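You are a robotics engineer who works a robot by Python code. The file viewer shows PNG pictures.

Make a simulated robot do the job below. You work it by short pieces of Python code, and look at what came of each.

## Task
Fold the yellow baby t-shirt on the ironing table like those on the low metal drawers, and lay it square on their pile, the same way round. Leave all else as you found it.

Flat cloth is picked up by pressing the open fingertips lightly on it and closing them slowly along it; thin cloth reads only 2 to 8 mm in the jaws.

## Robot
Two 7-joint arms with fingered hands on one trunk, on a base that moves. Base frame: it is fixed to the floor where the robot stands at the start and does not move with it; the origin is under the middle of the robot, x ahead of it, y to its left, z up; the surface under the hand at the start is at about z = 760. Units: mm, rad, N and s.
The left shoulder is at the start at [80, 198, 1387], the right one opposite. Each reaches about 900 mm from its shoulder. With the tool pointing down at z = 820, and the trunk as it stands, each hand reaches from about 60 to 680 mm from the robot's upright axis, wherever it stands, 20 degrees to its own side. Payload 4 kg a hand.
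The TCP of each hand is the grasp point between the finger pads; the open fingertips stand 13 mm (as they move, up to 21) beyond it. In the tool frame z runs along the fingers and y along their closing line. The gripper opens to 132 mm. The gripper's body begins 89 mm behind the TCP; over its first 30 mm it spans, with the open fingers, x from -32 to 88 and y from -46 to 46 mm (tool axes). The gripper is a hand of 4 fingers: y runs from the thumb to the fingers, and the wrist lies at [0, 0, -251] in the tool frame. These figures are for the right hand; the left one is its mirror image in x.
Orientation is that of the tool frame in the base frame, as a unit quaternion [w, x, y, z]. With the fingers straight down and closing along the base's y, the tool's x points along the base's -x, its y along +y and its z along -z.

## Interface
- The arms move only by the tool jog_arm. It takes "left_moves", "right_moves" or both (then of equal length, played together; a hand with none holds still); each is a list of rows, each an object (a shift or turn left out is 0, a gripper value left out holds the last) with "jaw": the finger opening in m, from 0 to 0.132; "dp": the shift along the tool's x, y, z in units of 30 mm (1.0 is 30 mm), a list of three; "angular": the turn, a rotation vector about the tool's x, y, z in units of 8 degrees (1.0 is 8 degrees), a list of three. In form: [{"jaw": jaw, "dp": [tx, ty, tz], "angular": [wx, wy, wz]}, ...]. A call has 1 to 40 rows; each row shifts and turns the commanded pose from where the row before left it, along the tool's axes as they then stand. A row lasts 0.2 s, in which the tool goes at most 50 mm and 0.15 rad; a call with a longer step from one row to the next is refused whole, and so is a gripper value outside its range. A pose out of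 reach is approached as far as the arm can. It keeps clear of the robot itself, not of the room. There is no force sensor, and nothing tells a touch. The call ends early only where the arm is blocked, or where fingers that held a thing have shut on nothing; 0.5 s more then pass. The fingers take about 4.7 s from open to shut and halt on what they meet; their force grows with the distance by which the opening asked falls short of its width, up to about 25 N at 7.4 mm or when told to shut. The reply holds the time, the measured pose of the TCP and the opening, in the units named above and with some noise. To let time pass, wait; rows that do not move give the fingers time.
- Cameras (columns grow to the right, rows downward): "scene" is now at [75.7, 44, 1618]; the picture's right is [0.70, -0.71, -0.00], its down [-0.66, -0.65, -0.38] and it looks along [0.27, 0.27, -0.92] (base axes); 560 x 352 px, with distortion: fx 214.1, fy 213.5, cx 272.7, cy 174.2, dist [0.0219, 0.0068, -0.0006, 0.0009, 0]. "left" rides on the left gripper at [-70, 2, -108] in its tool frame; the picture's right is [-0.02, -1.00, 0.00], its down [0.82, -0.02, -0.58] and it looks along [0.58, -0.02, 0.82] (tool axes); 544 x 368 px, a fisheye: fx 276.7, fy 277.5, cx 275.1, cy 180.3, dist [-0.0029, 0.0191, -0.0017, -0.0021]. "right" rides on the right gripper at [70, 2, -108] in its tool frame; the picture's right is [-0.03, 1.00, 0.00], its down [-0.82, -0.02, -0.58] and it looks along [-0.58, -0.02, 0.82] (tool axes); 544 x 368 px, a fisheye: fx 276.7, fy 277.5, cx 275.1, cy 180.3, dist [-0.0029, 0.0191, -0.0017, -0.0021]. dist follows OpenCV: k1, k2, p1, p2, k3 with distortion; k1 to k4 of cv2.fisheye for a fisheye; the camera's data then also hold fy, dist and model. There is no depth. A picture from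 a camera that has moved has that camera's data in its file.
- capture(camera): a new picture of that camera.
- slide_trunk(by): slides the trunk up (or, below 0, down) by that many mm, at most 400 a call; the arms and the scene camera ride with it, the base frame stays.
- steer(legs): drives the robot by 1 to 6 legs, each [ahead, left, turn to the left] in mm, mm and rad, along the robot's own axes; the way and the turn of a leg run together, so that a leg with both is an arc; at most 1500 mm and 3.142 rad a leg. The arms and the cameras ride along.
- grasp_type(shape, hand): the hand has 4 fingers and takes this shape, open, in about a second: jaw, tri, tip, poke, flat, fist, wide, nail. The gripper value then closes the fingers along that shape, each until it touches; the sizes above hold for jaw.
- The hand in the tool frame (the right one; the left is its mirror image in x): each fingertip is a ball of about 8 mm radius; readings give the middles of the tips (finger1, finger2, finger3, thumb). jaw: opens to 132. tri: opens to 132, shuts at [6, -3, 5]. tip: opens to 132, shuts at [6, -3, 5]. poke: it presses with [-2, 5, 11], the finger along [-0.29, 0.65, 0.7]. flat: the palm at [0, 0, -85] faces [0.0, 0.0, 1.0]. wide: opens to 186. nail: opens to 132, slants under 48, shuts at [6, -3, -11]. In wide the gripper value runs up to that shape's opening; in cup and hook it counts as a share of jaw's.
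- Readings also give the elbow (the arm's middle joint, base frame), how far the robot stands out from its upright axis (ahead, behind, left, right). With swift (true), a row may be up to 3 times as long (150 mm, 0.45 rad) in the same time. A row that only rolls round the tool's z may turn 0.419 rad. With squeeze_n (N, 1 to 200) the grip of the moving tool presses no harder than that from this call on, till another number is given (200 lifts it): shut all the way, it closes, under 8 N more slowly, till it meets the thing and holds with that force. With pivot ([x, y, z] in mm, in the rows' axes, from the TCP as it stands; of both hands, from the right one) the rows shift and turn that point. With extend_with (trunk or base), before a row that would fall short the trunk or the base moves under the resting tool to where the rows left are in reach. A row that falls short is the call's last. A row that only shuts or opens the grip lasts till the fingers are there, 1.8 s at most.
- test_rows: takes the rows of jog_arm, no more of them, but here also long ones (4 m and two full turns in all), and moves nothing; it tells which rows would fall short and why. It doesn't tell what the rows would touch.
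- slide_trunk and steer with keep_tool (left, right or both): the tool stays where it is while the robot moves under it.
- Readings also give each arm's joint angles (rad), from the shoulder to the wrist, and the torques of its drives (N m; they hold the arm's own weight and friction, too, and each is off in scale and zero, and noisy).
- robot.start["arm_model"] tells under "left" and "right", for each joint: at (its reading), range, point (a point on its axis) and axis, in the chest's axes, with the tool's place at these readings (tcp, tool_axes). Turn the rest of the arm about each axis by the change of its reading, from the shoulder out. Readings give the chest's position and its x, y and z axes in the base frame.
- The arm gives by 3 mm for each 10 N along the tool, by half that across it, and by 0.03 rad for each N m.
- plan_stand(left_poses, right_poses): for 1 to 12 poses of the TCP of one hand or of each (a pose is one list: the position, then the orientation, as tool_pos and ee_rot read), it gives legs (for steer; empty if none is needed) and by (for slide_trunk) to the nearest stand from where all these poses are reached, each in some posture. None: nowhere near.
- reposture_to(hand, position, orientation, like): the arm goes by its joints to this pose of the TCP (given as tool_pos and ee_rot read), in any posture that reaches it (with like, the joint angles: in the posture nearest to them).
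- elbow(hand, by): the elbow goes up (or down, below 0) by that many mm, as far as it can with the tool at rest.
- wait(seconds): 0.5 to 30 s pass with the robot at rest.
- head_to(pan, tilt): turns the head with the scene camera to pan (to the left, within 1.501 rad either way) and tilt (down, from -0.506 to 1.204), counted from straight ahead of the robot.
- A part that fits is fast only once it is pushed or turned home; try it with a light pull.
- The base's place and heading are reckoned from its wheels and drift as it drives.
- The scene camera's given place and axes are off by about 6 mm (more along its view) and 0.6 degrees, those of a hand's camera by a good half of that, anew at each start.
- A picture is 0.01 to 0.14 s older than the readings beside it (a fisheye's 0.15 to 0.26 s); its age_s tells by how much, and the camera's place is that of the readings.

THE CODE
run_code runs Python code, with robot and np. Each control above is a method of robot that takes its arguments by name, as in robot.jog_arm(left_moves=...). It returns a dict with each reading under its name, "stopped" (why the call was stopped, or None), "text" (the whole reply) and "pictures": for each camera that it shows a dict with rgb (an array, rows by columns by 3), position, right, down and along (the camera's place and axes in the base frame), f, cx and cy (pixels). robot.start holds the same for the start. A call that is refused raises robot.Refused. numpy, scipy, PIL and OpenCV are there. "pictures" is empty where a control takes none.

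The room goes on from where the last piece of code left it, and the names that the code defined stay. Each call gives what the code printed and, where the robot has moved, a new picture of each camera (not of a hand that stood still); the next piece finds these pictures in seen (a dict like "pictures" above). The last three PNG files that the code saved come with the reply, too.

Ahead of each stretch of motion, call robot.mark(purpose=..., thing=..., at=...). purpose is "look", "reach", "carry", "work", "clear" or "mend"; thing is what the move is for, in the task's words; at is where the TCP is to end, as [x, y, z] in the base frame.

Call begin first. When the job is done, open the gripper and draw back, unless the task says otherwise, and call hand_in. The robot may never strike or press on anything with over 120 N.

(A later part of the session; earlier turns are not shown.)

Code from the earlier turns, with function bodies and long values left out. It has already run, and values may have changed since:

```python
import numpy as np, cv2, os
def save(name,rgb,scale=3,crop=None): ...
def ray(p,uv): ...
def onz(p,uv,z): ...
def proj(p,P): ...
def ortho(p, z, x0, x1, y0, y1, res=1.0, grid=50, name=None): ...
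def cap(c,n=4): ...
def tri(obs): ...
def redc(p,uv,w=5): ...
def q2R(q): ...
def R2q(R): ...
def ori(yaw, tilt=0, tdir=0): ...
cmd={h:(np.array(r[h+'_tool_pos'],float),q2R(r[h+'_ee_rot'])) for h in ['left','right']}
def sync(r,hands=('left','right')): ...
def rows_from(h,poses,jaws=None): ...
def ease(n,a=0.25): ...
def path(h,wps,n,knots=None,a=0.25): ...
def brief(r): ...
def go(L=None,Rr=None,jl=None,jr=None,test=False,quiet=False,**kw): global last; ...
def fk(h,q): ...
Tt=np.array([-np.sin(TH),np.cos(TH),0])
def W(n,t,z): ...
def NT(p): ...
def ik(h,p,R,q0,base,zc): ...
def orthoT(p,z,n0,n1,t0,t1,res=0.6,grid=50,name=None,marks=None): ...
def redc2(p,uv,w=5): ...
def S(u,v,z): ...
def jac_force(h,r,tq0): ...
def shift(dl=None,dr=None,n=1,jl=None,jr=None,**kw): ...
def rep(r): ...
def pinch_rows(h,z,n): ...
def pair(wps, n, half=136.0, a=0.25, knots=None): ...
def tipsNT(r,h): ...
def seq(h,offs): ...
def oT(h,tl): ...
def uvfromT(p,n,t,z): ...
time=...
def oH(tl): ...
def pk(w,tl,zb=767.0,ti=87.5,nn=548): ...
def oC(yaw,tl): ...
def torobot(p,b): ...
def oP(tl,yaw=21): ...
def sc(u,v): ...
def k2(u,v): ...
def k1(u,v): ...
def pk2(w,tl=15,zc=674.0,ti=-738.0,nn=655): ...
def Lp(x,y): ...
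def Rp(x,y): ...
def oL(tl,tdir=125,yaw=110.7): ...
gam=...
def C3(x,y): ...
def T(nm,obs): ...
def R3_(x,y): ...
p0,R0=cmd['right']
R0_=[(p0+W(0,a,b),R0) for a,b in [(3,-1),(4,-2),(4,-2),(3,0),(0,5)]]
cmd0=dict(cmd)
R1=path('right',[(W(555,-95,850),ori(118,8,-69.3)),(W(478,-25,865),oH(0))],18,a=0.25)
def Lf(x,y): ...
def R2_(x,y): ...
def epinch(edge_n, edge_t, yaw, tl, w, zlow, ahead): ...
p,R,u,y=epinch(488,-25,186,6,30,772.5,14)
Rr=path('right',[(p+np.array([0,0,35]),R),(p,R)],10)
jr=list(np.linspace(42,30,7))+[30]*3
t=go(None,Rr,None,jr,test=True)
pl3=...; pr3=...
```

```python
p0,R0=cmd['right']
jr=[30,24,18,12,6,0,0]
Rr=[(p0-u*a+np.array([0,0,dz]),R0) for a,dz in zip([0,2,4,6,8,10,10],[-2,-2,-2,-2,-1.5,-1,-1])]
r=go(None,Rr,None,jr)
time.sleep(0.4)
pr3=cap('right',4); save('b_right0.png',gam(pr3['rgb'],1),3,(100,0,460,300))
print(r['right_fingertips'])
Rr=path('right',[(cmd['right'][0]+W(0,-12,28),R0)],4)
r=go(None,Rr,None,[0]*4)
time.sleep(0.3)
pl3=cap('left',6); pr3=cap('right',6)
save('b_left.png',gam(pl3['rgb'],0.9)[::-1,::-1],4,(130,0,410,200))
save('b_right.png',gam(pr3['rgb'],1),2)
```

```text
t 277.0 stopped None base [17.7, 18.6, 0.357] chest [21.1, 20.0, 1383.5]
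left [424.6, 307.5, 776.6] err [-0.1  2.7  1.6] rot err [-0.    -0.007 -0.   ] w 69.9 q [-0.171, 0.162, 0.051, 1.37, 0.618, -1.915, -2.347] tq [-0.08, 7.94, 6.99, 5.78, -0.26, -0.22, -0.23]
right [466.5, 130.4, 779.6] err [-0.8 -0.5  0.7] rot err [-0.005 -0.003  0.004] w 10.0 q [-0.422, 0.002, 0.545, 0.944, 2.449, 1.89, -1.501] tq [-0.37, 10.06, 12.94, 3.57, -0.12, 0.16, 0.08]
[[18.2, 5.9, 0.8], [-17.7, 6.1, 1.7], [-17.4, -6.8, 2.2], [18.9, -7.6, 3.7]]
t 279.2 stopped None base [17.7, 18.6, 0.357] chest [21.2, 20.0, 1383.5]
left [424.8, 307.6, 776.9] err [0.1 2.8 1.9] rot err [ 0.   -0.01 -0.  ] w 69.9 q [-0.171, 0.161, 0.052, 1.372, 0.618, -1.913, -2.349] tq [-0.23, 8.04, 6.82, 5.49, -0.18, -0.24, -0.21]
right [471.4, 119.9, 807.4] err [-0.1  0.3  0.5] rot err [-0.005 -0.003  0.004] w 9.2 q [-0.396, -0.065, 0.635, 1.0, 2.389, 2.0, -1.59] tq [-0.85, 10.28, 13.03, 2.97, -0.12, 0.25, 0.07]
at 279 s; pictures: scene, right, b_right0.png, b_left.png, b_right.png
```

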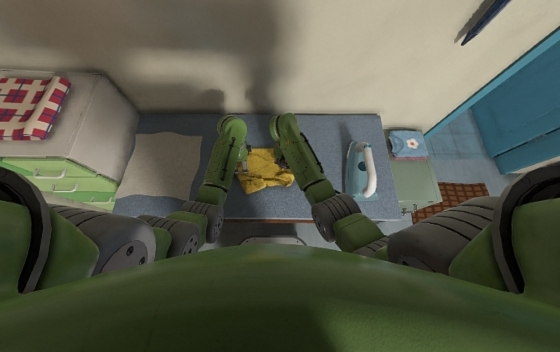

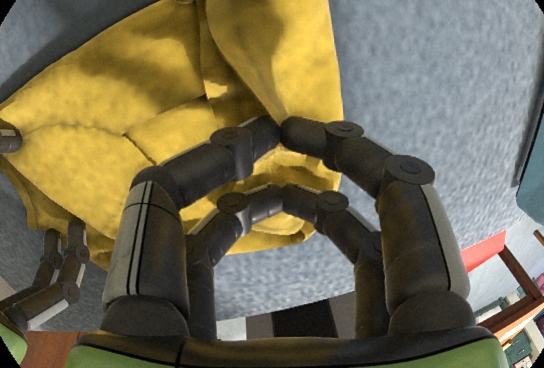

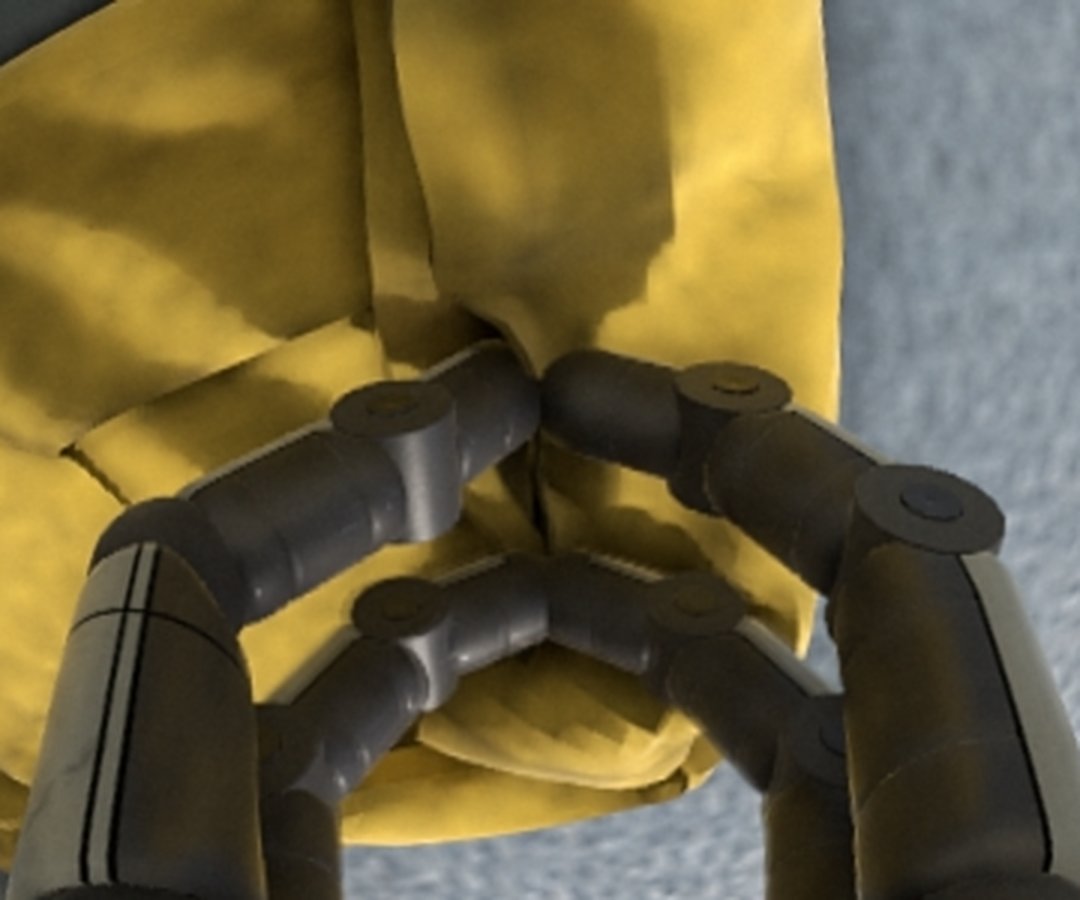

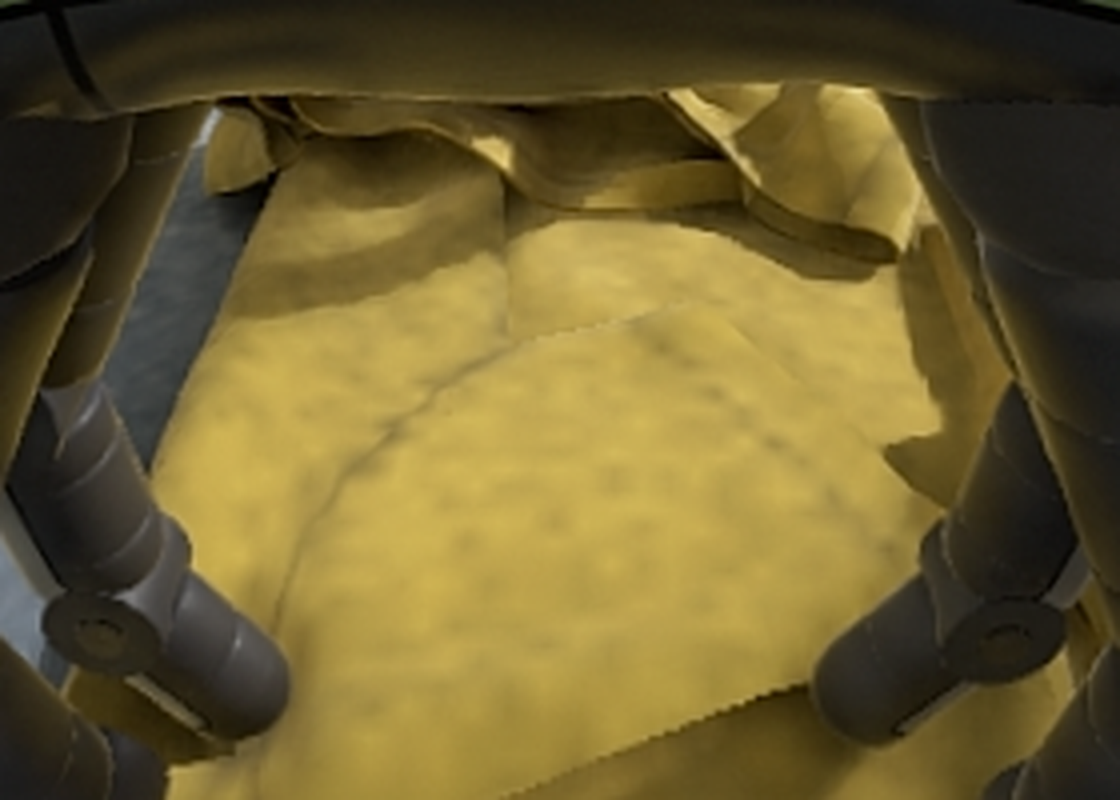

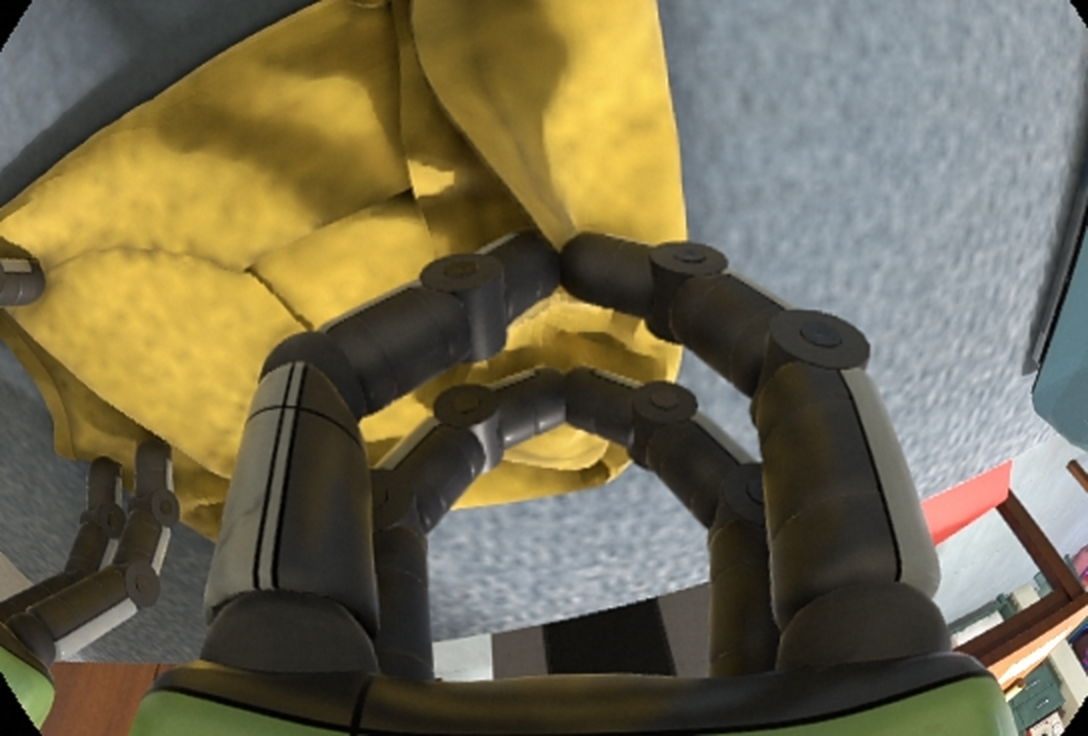

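```python
robot.mark(purpose="mend",thing="yellow baby t-shirt",at=[float(x) for x in W(490,-170,787)])
Rr=path('right',[(W(486,-95,832),ori(190,2,100)),(W(489,-145,815),ori(195,-4,105)),(W(490,-170,790),oH(-8))],16)
t=go(None,Rr,None,[0]*16,test=True)
if 'every row is in reach' in t['text']:
    r=go(None,Rr,None,[0]*16)
    time.sleep(0.3)
    pl3=cap('left',6); pr3=cap('right',6); ps=cap('scene',8)
    save('b_scene.png',gam(ps['rgb']),6,(200,100,380,220))
    save('b_right.png',gam(pr3['rgb'],1),2)
```

```text
right_moves 16 max step 11.5 max turn 0.028
every row is in reach
right fingertips at the last pose, as now bent (base frame): [[537.0, 14.0, 788.0], [502.0, 4.0, 788.0], [499.0, 14.0, 789.0], [534.0, 27.0, 789.0]]
t 282.7 stopped None base [17.7, 18.6, 0.357] chest [21.5, 19.6, 1383.4]
left [424.7, 307.4, 776.4] err [0.  2.6 1.4] rot err [-0.    -0.007  0.001] w 69.9 q [-0.171, 0.162, 0.051, 1.368, 0.618, -1.915, -2.347] tq [-0.38, 8.33, 7.05, 5.7, -0.1, -0.34, -0.22]
right [517.7, 14.0, 790.7] err [-0.8 -0.2  0.7] rot err [-0.004  0.     0.001] w 9.2 q [0.042, -0.182, 0.654, 1.07, 2.683, 1.869, -2.157] tq [-0.82, 8.25, 12.86, 3.76, 0.0, 0.11, 0.02]
at 283 s; pictures: scene, right, b_scene.png, b_right.png
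```

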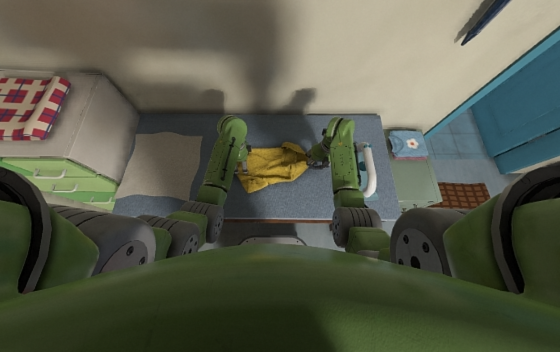

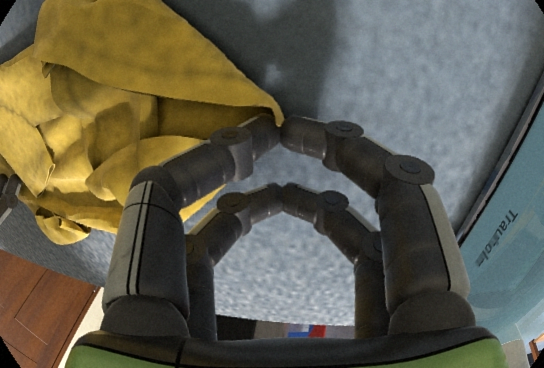

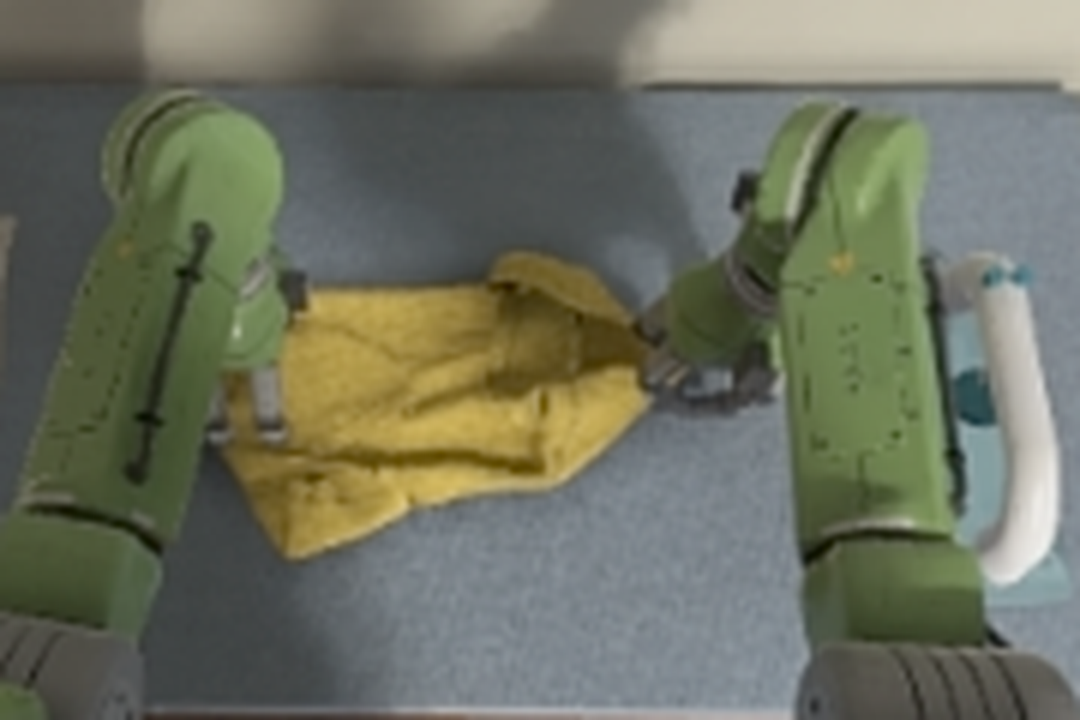

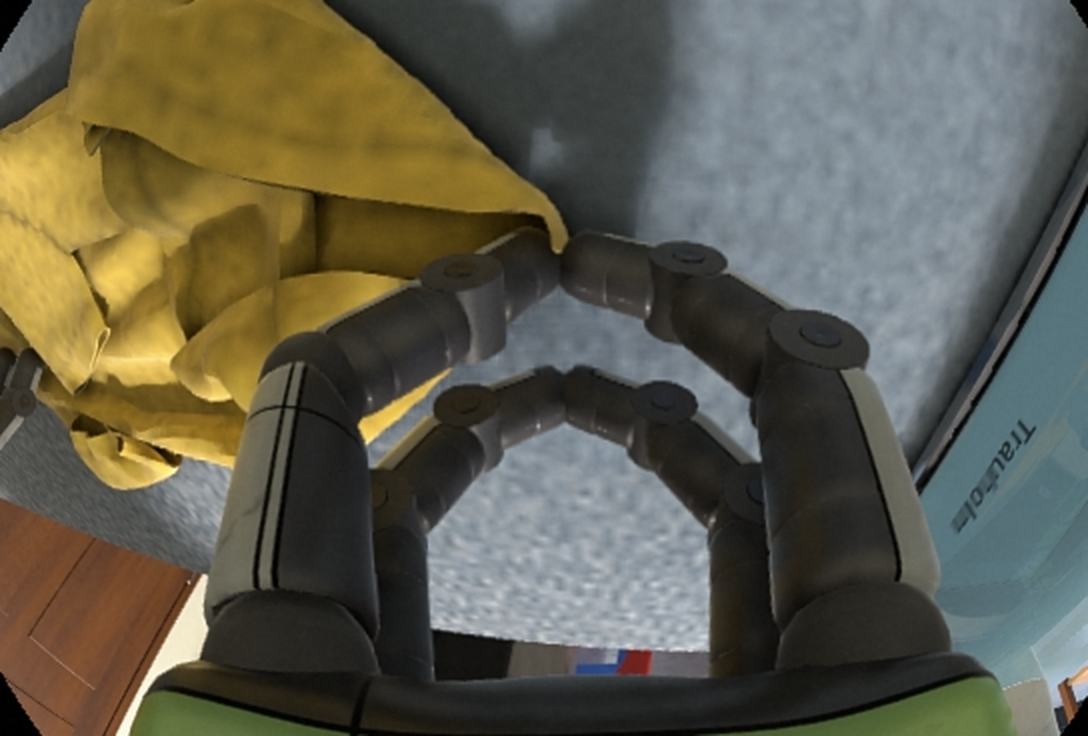

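```python
robot.mark(purpose="mend",thing="yellow baby t-shirt",at=[float(x) for x in W(520,-80,880)])
p0,R0=cmd['right']
R0_=[(p0+W(0,a,b),R0) for a,b in [(-3,-3),(-7,-5),(-11,-5),(-15,0)]]
cmd0=dict(cmd); cmd['right']=R0_[-1]
R1=path('right',[(W(495,-180,835),oH(-6)),(W(525,-85,885),oH(0))],13,a=0.25)
cmd.update(cmd0)
jr=[14,21,28,34]+[38]*13
t=go(None,R0_+R1,None,jr,test=True)
if 'every row is in reach' in t['text']:
    r=go(None,R0_+R1,None,jr)
    time.sleep(0.4)
    pl3=cap('left',6); pr3=cap('right',6); ps=cap('scene',8)
    save('b_left.png',gam(pl3['rgb'],0.9)[::-1,::-1],4,(130,0,410,200))
    save('b_right.png',gam(pr3['rgb'],1),3,(80,0,440,260))
    save('b_scene.png',gam(ps['rgb']),6,(180,100,360,220))
```

```text
right_moves 17 max step 18.8 max turn 0.015
every row is in reach
right fingertips at the last pose, as now bent (base frame): [[539.0, 106.0, 884.0], [504.0, 96.0, 883.0], [501.0, 106.0, 883.0], [536.0, 120.0, 882.0]]
t 286.6 stopped None base [17.7, 18.6, 0.357] chest [21.4, 20.0, 1383.5]
left [424.8, 307.6, 776.7] err [0.1 2.8 1.7] rot err [ 0.002 -0.008  0.001] w 69.9 q [-0.171, 0.161, 0.052, 1.372, 0.618, -1.913, -2.347] tq [-0.19, 8.08, 6.87, 5.54, -0.14, -0.31, -0.22]
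right [520.2, 106.9, 885.4] err [-1.   0.8  0.4] rot err [-0.002 -0.002  0.002] w 37.0 q [-0.246, -0.087, 0.819, 1.03, 2.367, 2.194, -2.049] tq [-0.96, 10.62, 14.06, 3.59, 0.06, 0.12, 0.08]
at 287 s; pictures: scene, right, b_left.png, b_right.png, b_scene.png
```

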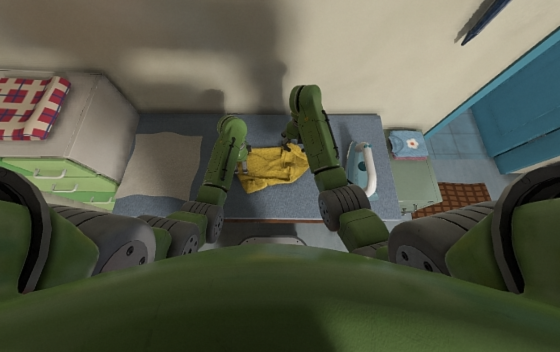

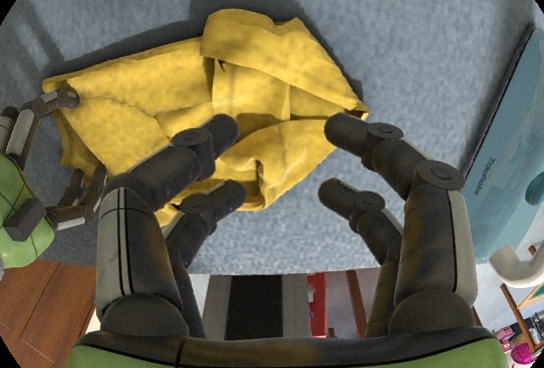

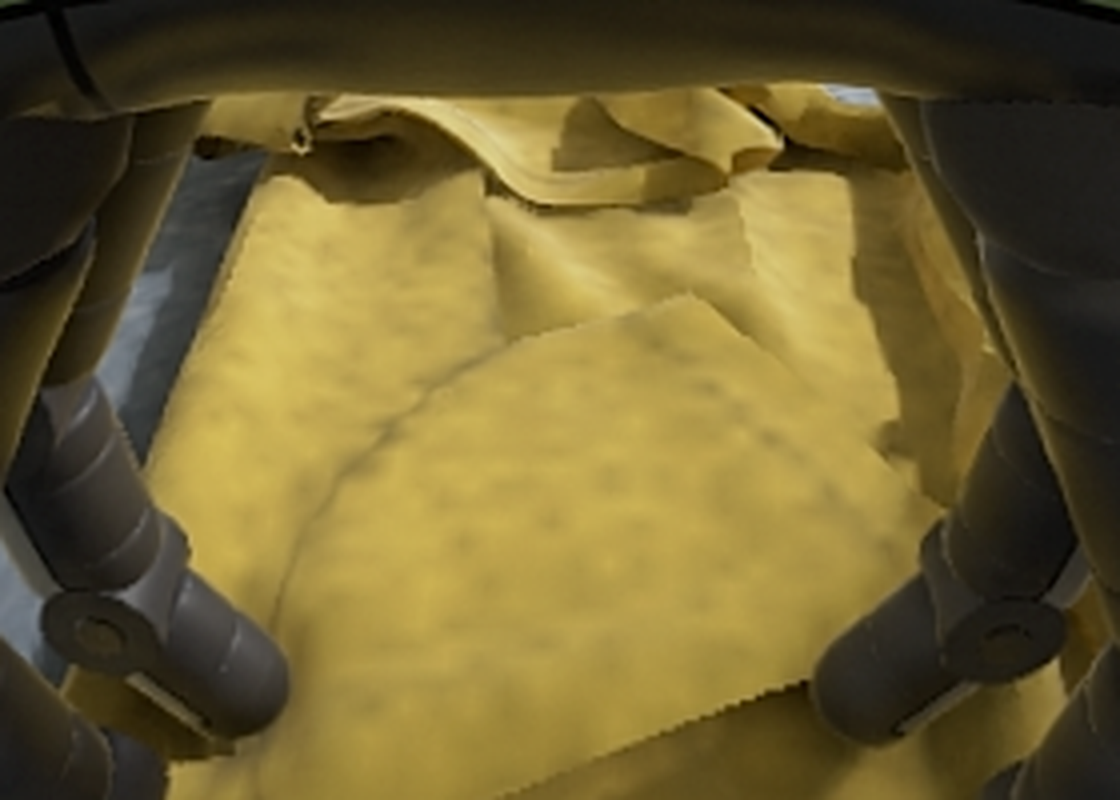

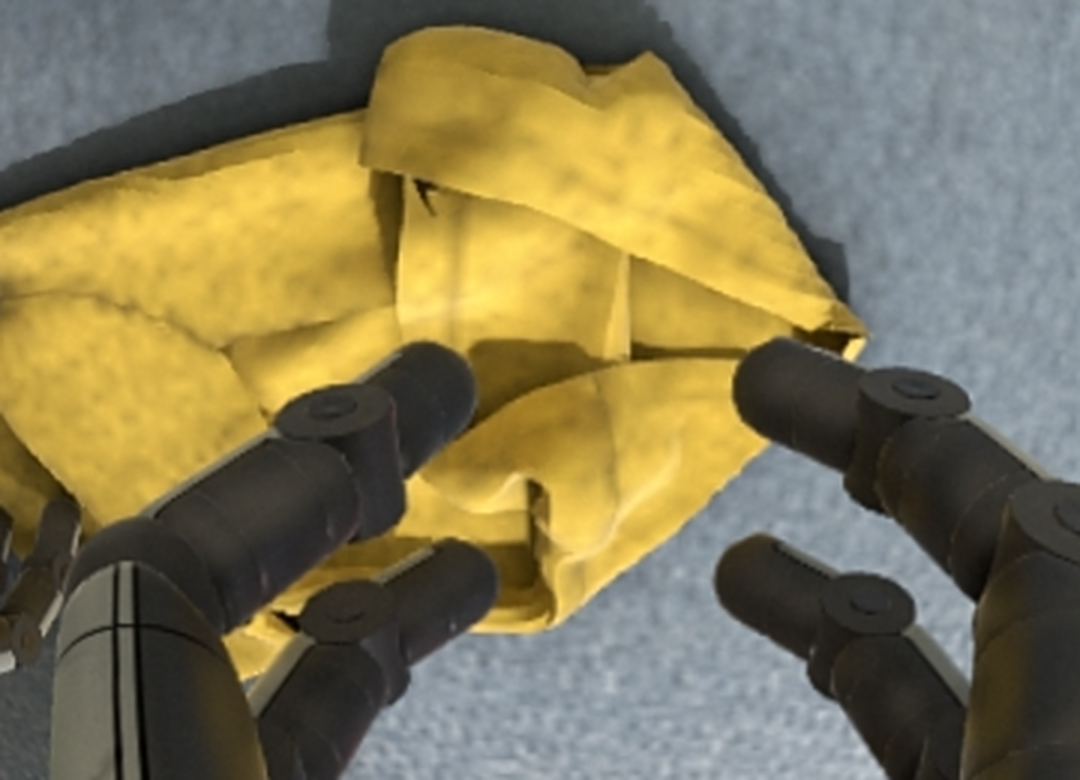

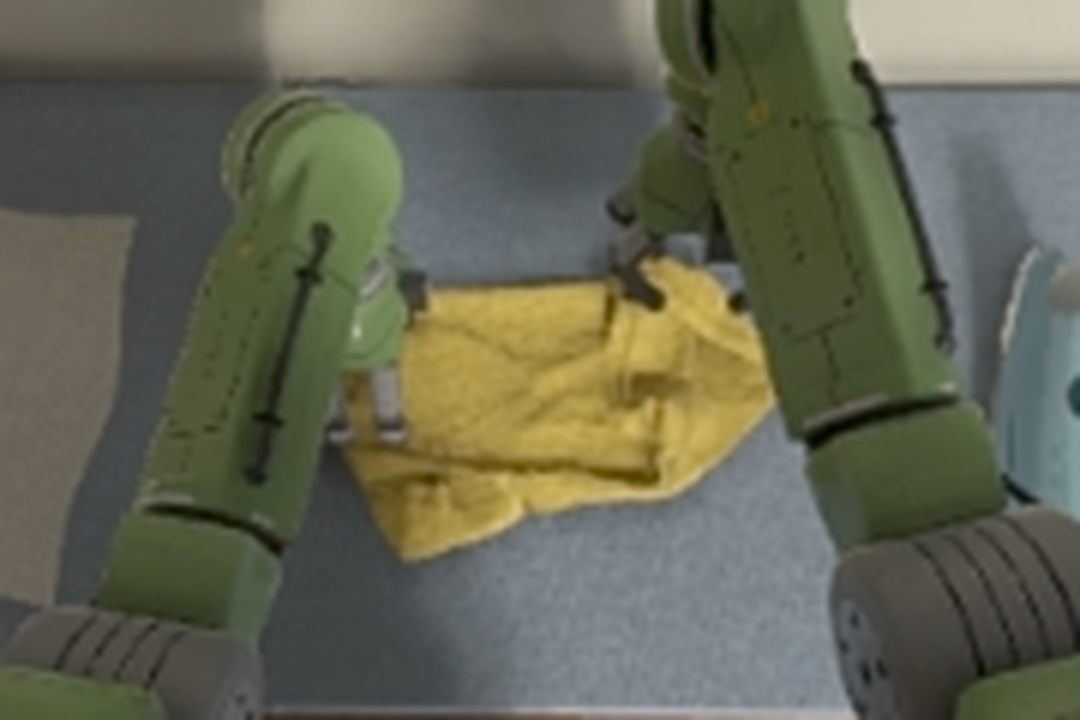

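```python
def R8(x,y): return (80+x/3,y/3)
T('far ear tip',[(pl3,Lf(300,150)),(pr3,R8(360,165))])
T('far ear outer',[(pl3,Lf(197,145)),(pr3,R8(385,48))])
T('back hem',[(pl3,Lf(520,200)),(pr3,R8(398,310))])
T('near ear',[(pl3,Lf(732,165)),(pr3,R8(405,475))])
T('near ear2',[(pl3,Lf(780,150)),(pr3,R8(460,508))])
_=orthoT(pr3,778,380,630,-200,60,res=0.25,grid=20,name='b_or.png')
save('b_left.png',gam(pl3['rgb'],1.1)[::-1,::-1],7,(170,15,370,75))
```

```text
far ear tip [568. -32.] 781 [0.5, 0.5]
far ear outer [596. -43.] 780 [0.2, 0.2]
back hem [519. -32.] 765 [1.5, 1.5]
near ear [471. -27.] 778 [1.2, 1.2]
near ear2 [458. -42.] 776 [0.6, 0.6]
at 287 s; pictures: b_or.png, b_left.png
```

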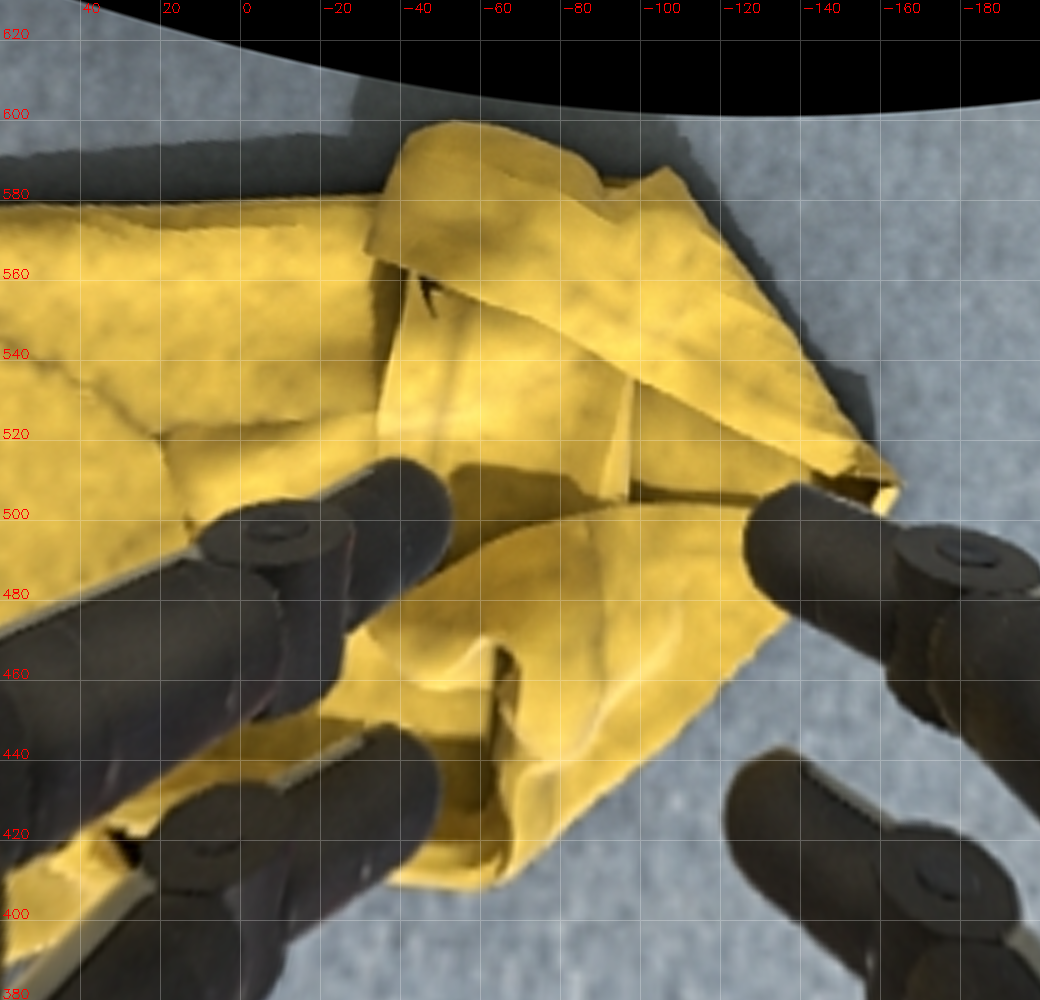

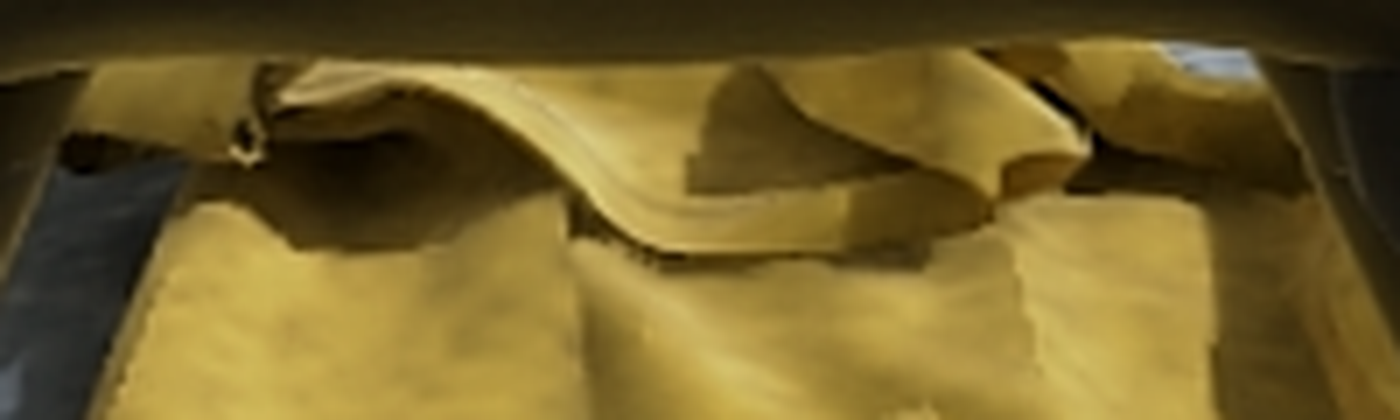

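```python
ok=False
for tl in [16,12,8]:
    p,R,u,y=epinch(566,-37,192,tl,38,776,16)
    Rr=path('right',[(p+np.array([0,0,40]),R),(p,R)],12)
    jr=[38]*12
    t=go(None,Rr,None,jr,test=True)
    if 'every row is in reach' in t['text']: ok=True; break
if ok:
    robot.mark(purpose="mend",thing="yellow baby t-shirt",at=[float(x) for x in p])
    r=go(None,Rr,None,jr)
    print(tl,tipsNT(r,'right').round(1))
    time.sleep(0.4)
    pl3=cap('left',6); pr3=cap('right',6)
    save('b_left.png',gam(pl3['rgb'],1.0)[::-1,::-1],7,(170,15,370,95))
    save('b_right.png',gam(pr3['rgb'],1),3,(100,0,460,300))
```

```text
right_moves 12 max step 14.1 max turn 0.046
every row is in reach
right fingertips at the last pose, as now bent (base frame): [[567.0, 134.0, 791.0], [531.0, 127.0, 791.0], [521.0, 177.0, 775.0], [557.0, 185.0, 775.0]]
t 289.7 stopped None base [17.7, 18.6, 0.357] chest [21.7, 20.5, 1383.5]
left [424.7, 307.8, 776.7] err [0.  3.  1.7] rot err [-0.    -0.007  0.001] w 69.9 q [-0.173, 0.161, 0.052, 1.372, 0.618, -1.915, -2.347] tq [-0.06, 7.6, 6.97, 5.9, -0.22, -0.22, -0.24]
right [543.6, 157.7, 788.2] err [-0.7  0.6 -0. ] rot err [-0.003 -0.003  0.001] w 37.0 q [-0.428, 0.531, 0.237, 0.548, 2.353, 1.773, -1.504] tq [-0.92, 16.74, 13.69, 3.16, -0.1, 0.14, 0.12]
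16 [[578.8 -74.7 791.3]
 [542.6 -68.9 790.3]
 [550.1 -17.  774.1]
 [586.5 -23.6 775.5]]
at 292 s; pictures: scene, right, b_left.png, b_right.png
```

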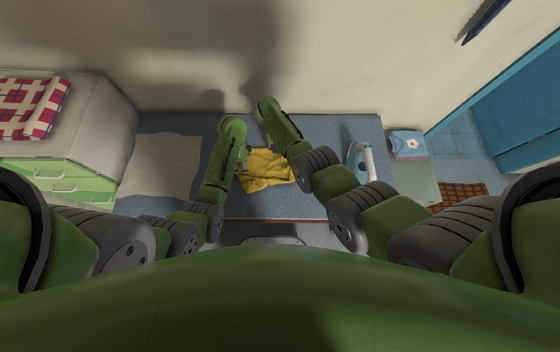

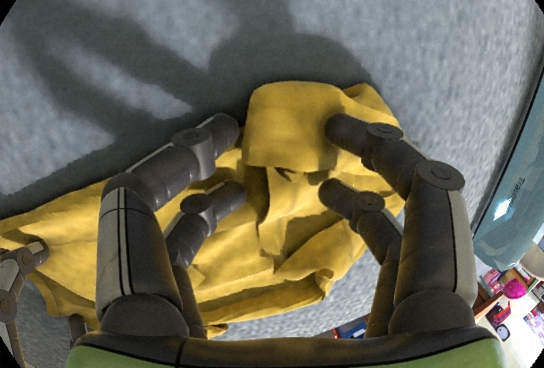

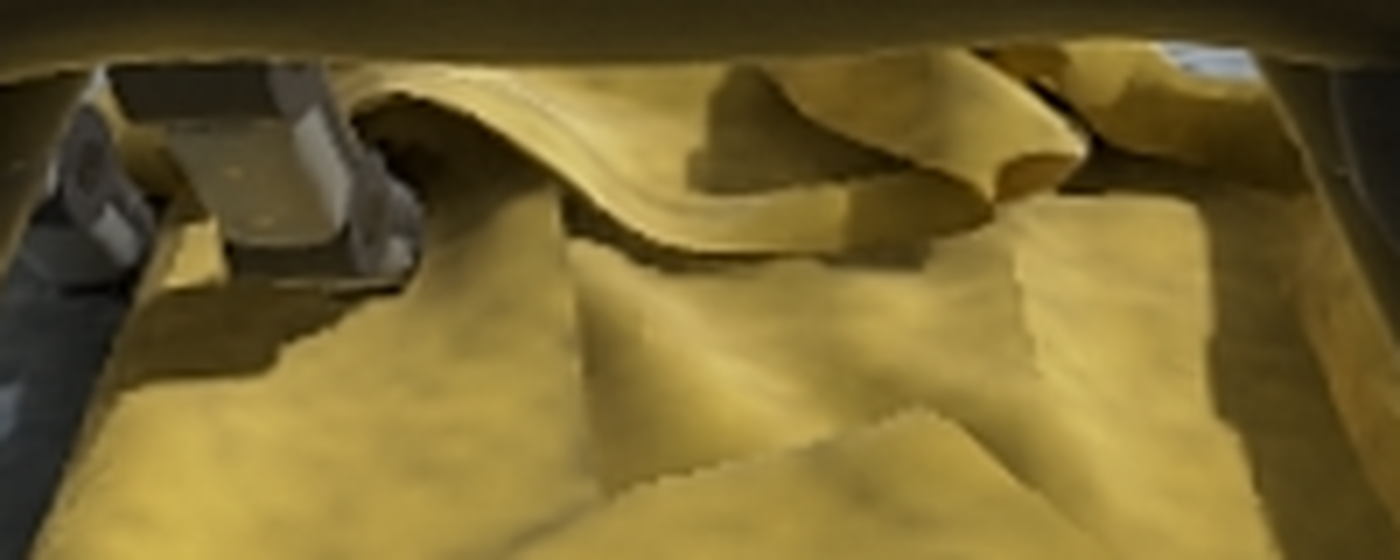

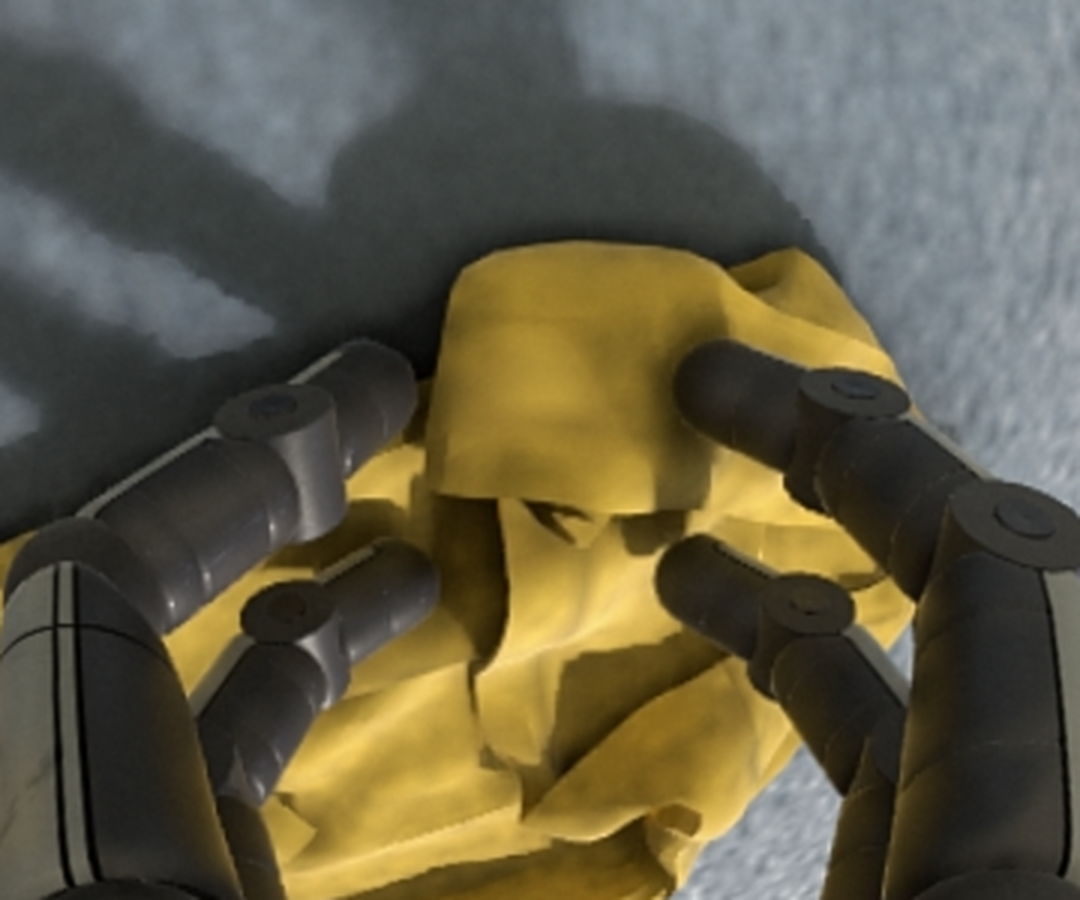

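```python
p0,R0=cmd['right']
jr=[32,26,20,14,8,0,0]
Rr=[(p0-u*a+np.array([0,0,dz]),R0) for a,dz in zip([3,6,9,12,14,16,16],[-1,-2,-3,-3.5,-4,-4,-4])]
r=go(None,Rr,None,jr)
time.sleep(0.4)
pr3=cap('right',4); save('b_right0.png',gam(pr3['rgb'],1),3,(100,0,460,300))
print(r['right_fingertips'])
Rr=path('right',[(cmd['right'][0]+W(0,-18,28),ori(192,10,102))],5)
r=go(None,Rr,None,[0]*5)
time.sleep(0.3)
pl3=cap('left',6); pr3=cap('right',6)
save('b_left.png',gam(pl3['rgb'],1.0)[::-1,::-1],7,(170,15,370,95))
save('b_right.png',gam(pr3['rgb'],1),2)
```

```text
t 297.4 stopped None base [17.7, 18.6, 0.357] chest [21.7, 20.6, 1383.5]
left [424.7, 307.8, 776.6] err [0.  3.  1.6] rot err [-0.    -0.007  0.001] w 69.9 q [-0.171, 0.161, 0.052, 1.372, 0.618, -1.916, -2.347] tq [-0.14, 7.64, 7.06, 5.93, -0.18, -0.26, -0.21]
right [547.2, 142.4, 784.2] err [-0.4  1.  -0. ] rot err [-0.001 -0.003  0.001] w 14.1 q [-0.4, 0.48, 0.267, 0.579, 2.347, 1.777, -1.534] tq [-1.17, 15.41, 13.43, 3.08, -0.29, 0.17, 0.11]
[[18.6, 7.6, 1.3], [-18.7, 8.0, 1.8], [-17.7, -8.5, 2.4], [19.1, -10.5, 2.0]]
t 299.9 stopped None base [17.7, 18.6, 0.357] chest [21.7, 20.4, 1383.5]
left [424.9, 307.4, 776.7] err [0.2 2.6 1.7] rot err [-0.    -0.007 -0.001] w 69.9 q [-0.173, 0.161, 0.052, 1.372, 0.62, -1.915, -2.349] tq [0.35, 7.71, 6.82, 5.67, -0.52, -0.42, -0.15]
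right [552.8, 125.7, 812.5] err [-1.2  1.1  0.3] rot err [-0.003 -0.    -0.   ] w 12.9 q [-0.321, 0.276, 0.461, 0.752, 2.37, 1.908, -1.709] tq [0.4, 13.87, 13.99, 3.42, -0.61, 0.14, -0.09]
at 300 s; pictures: scene, right, b_right0.png, b_left.png, b_right.png
```

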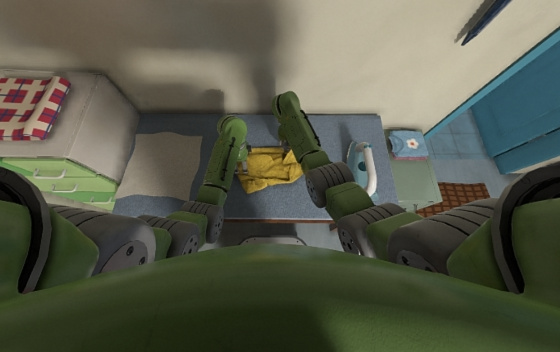

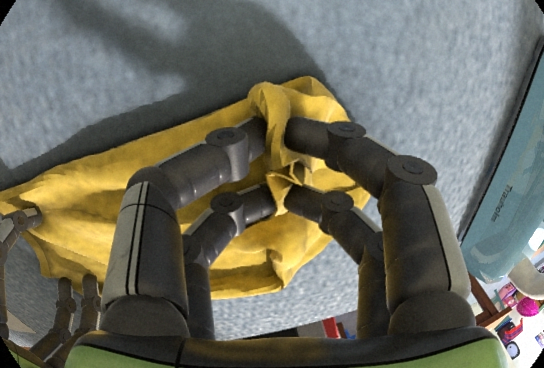

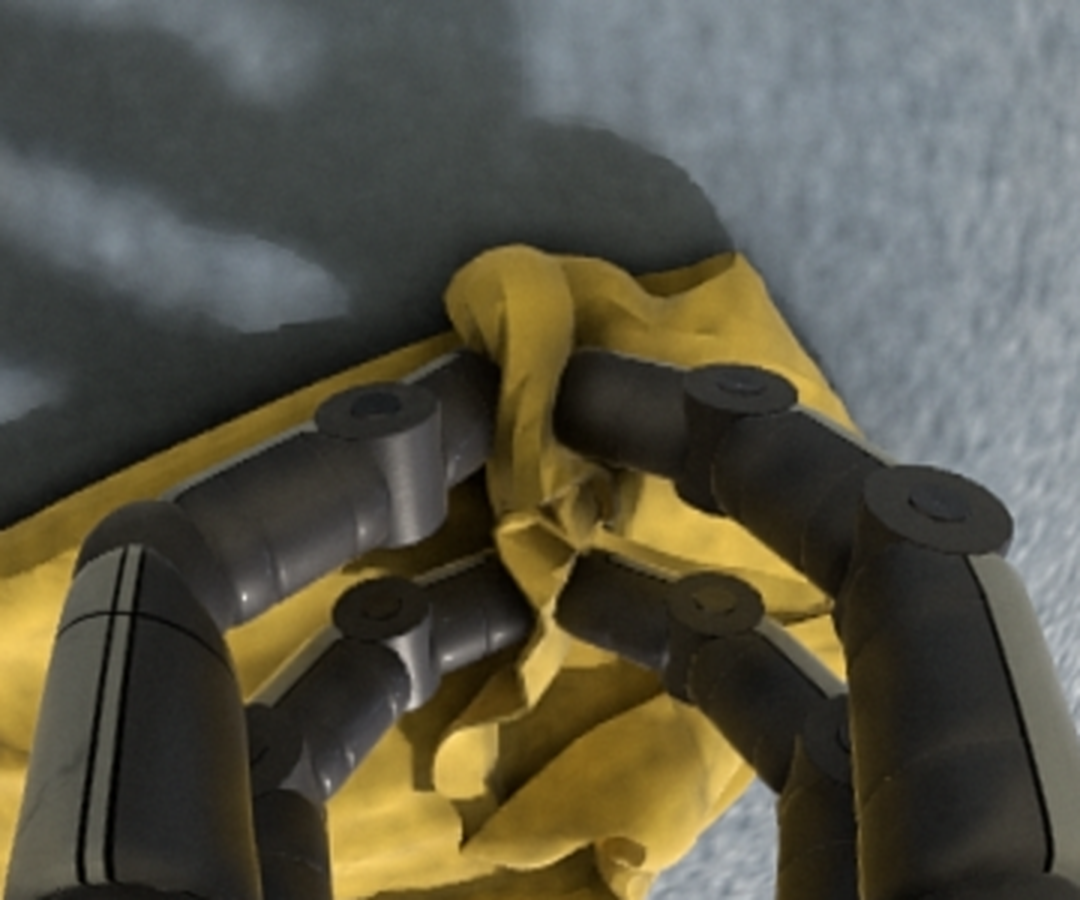

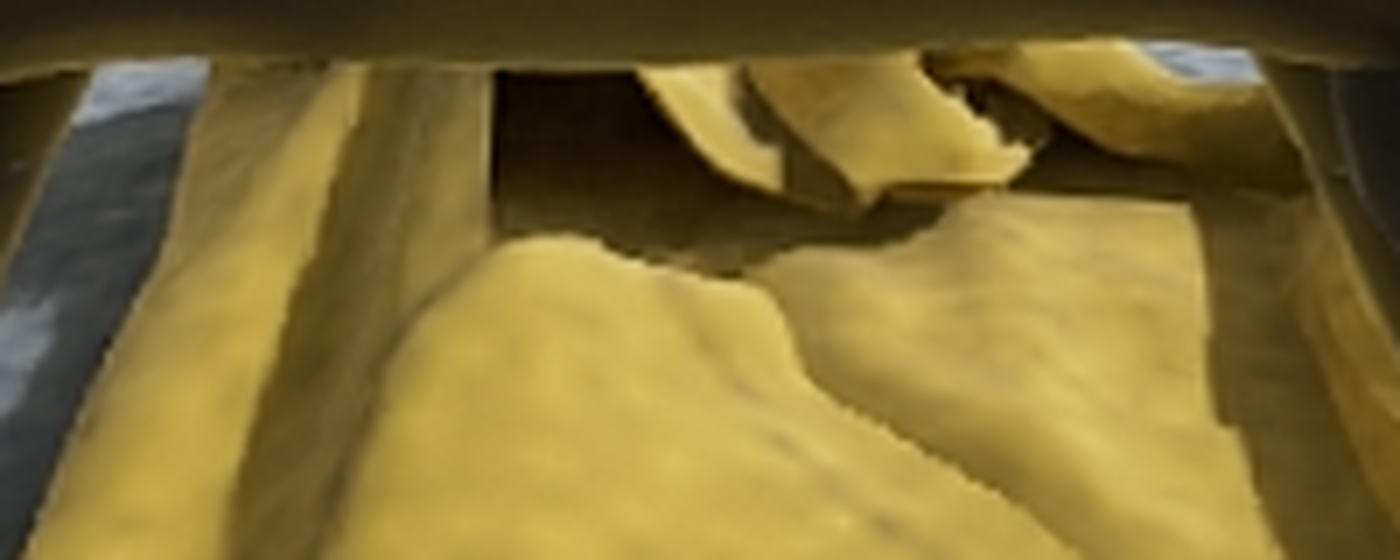

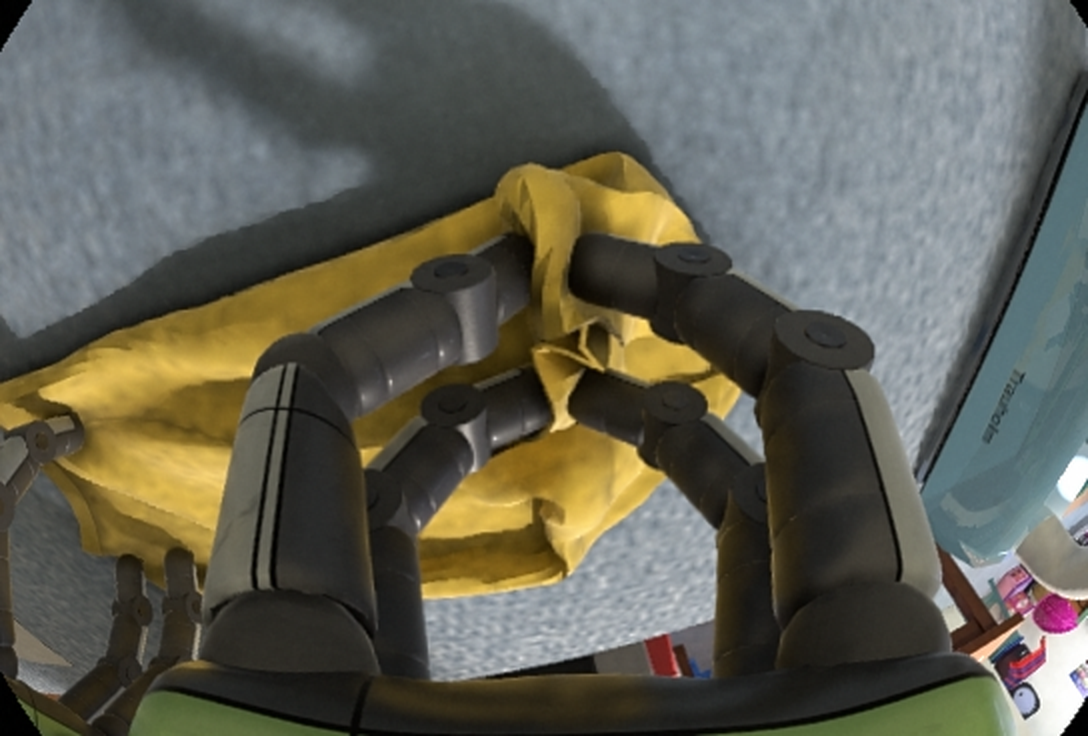

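```python
p0,R0=cmd['right']
jr=[16,22,28,30,30]
Rr=[(p0+W(0,a,b),R0) for a,b in [(0,-4),(-2,-8),(-5,-12),(-8,-14),(-10,-15)]]
r=go(None,Rr,None,jr)
print(tipsNT(r,'right').round(1))
time.sleep(0.5)
pl3=cap('left',6); pr3=cap('right',6)
save('b_left.png',gam(pl3['rgb'],1.0)[::-1,::-1],7,(170,15,370,95))
save('b_right.png',gam(pr3['rgb'],1),3,(100,0,460,300))
```

```text
t 301.6 stopped None base [17.7, 18.6, 0.357] chest [21.7, 20.2, 1383.5]
left [424.8, 307.6, 776.7] err [0.1 2.8 1.7] rot err [-0.    -0.007 -0.   ] w 69.9 q [-0.171, 0.161, 0.052, 1.372, 0.618, -1.915, -2.347] tq [-0.22, 7.87, 6.91, 5.64, -0.18, -0.24, -0.2]
right [556.5, 115.4, 797.3] err [-1.   0.2  0.1] rot err [-0.003  0.     0.002] w 29.6 q [-0.3, 0.291, 0.421, 0.737, 2.396, 1.848, -1.695] tq [-0.78, 13.81, 13.97, 3.14, -0.14, 0.09, 0.08]
[[ 575.7 -114.3  796.4]
 [ 540.1 -109.5  797. ]
 [ 547.6  -65.   788.4]
 [ 583.6  -70.3  788.1]]
at 302 s; pictures: scene, right, b_left.png, b_right.png
```

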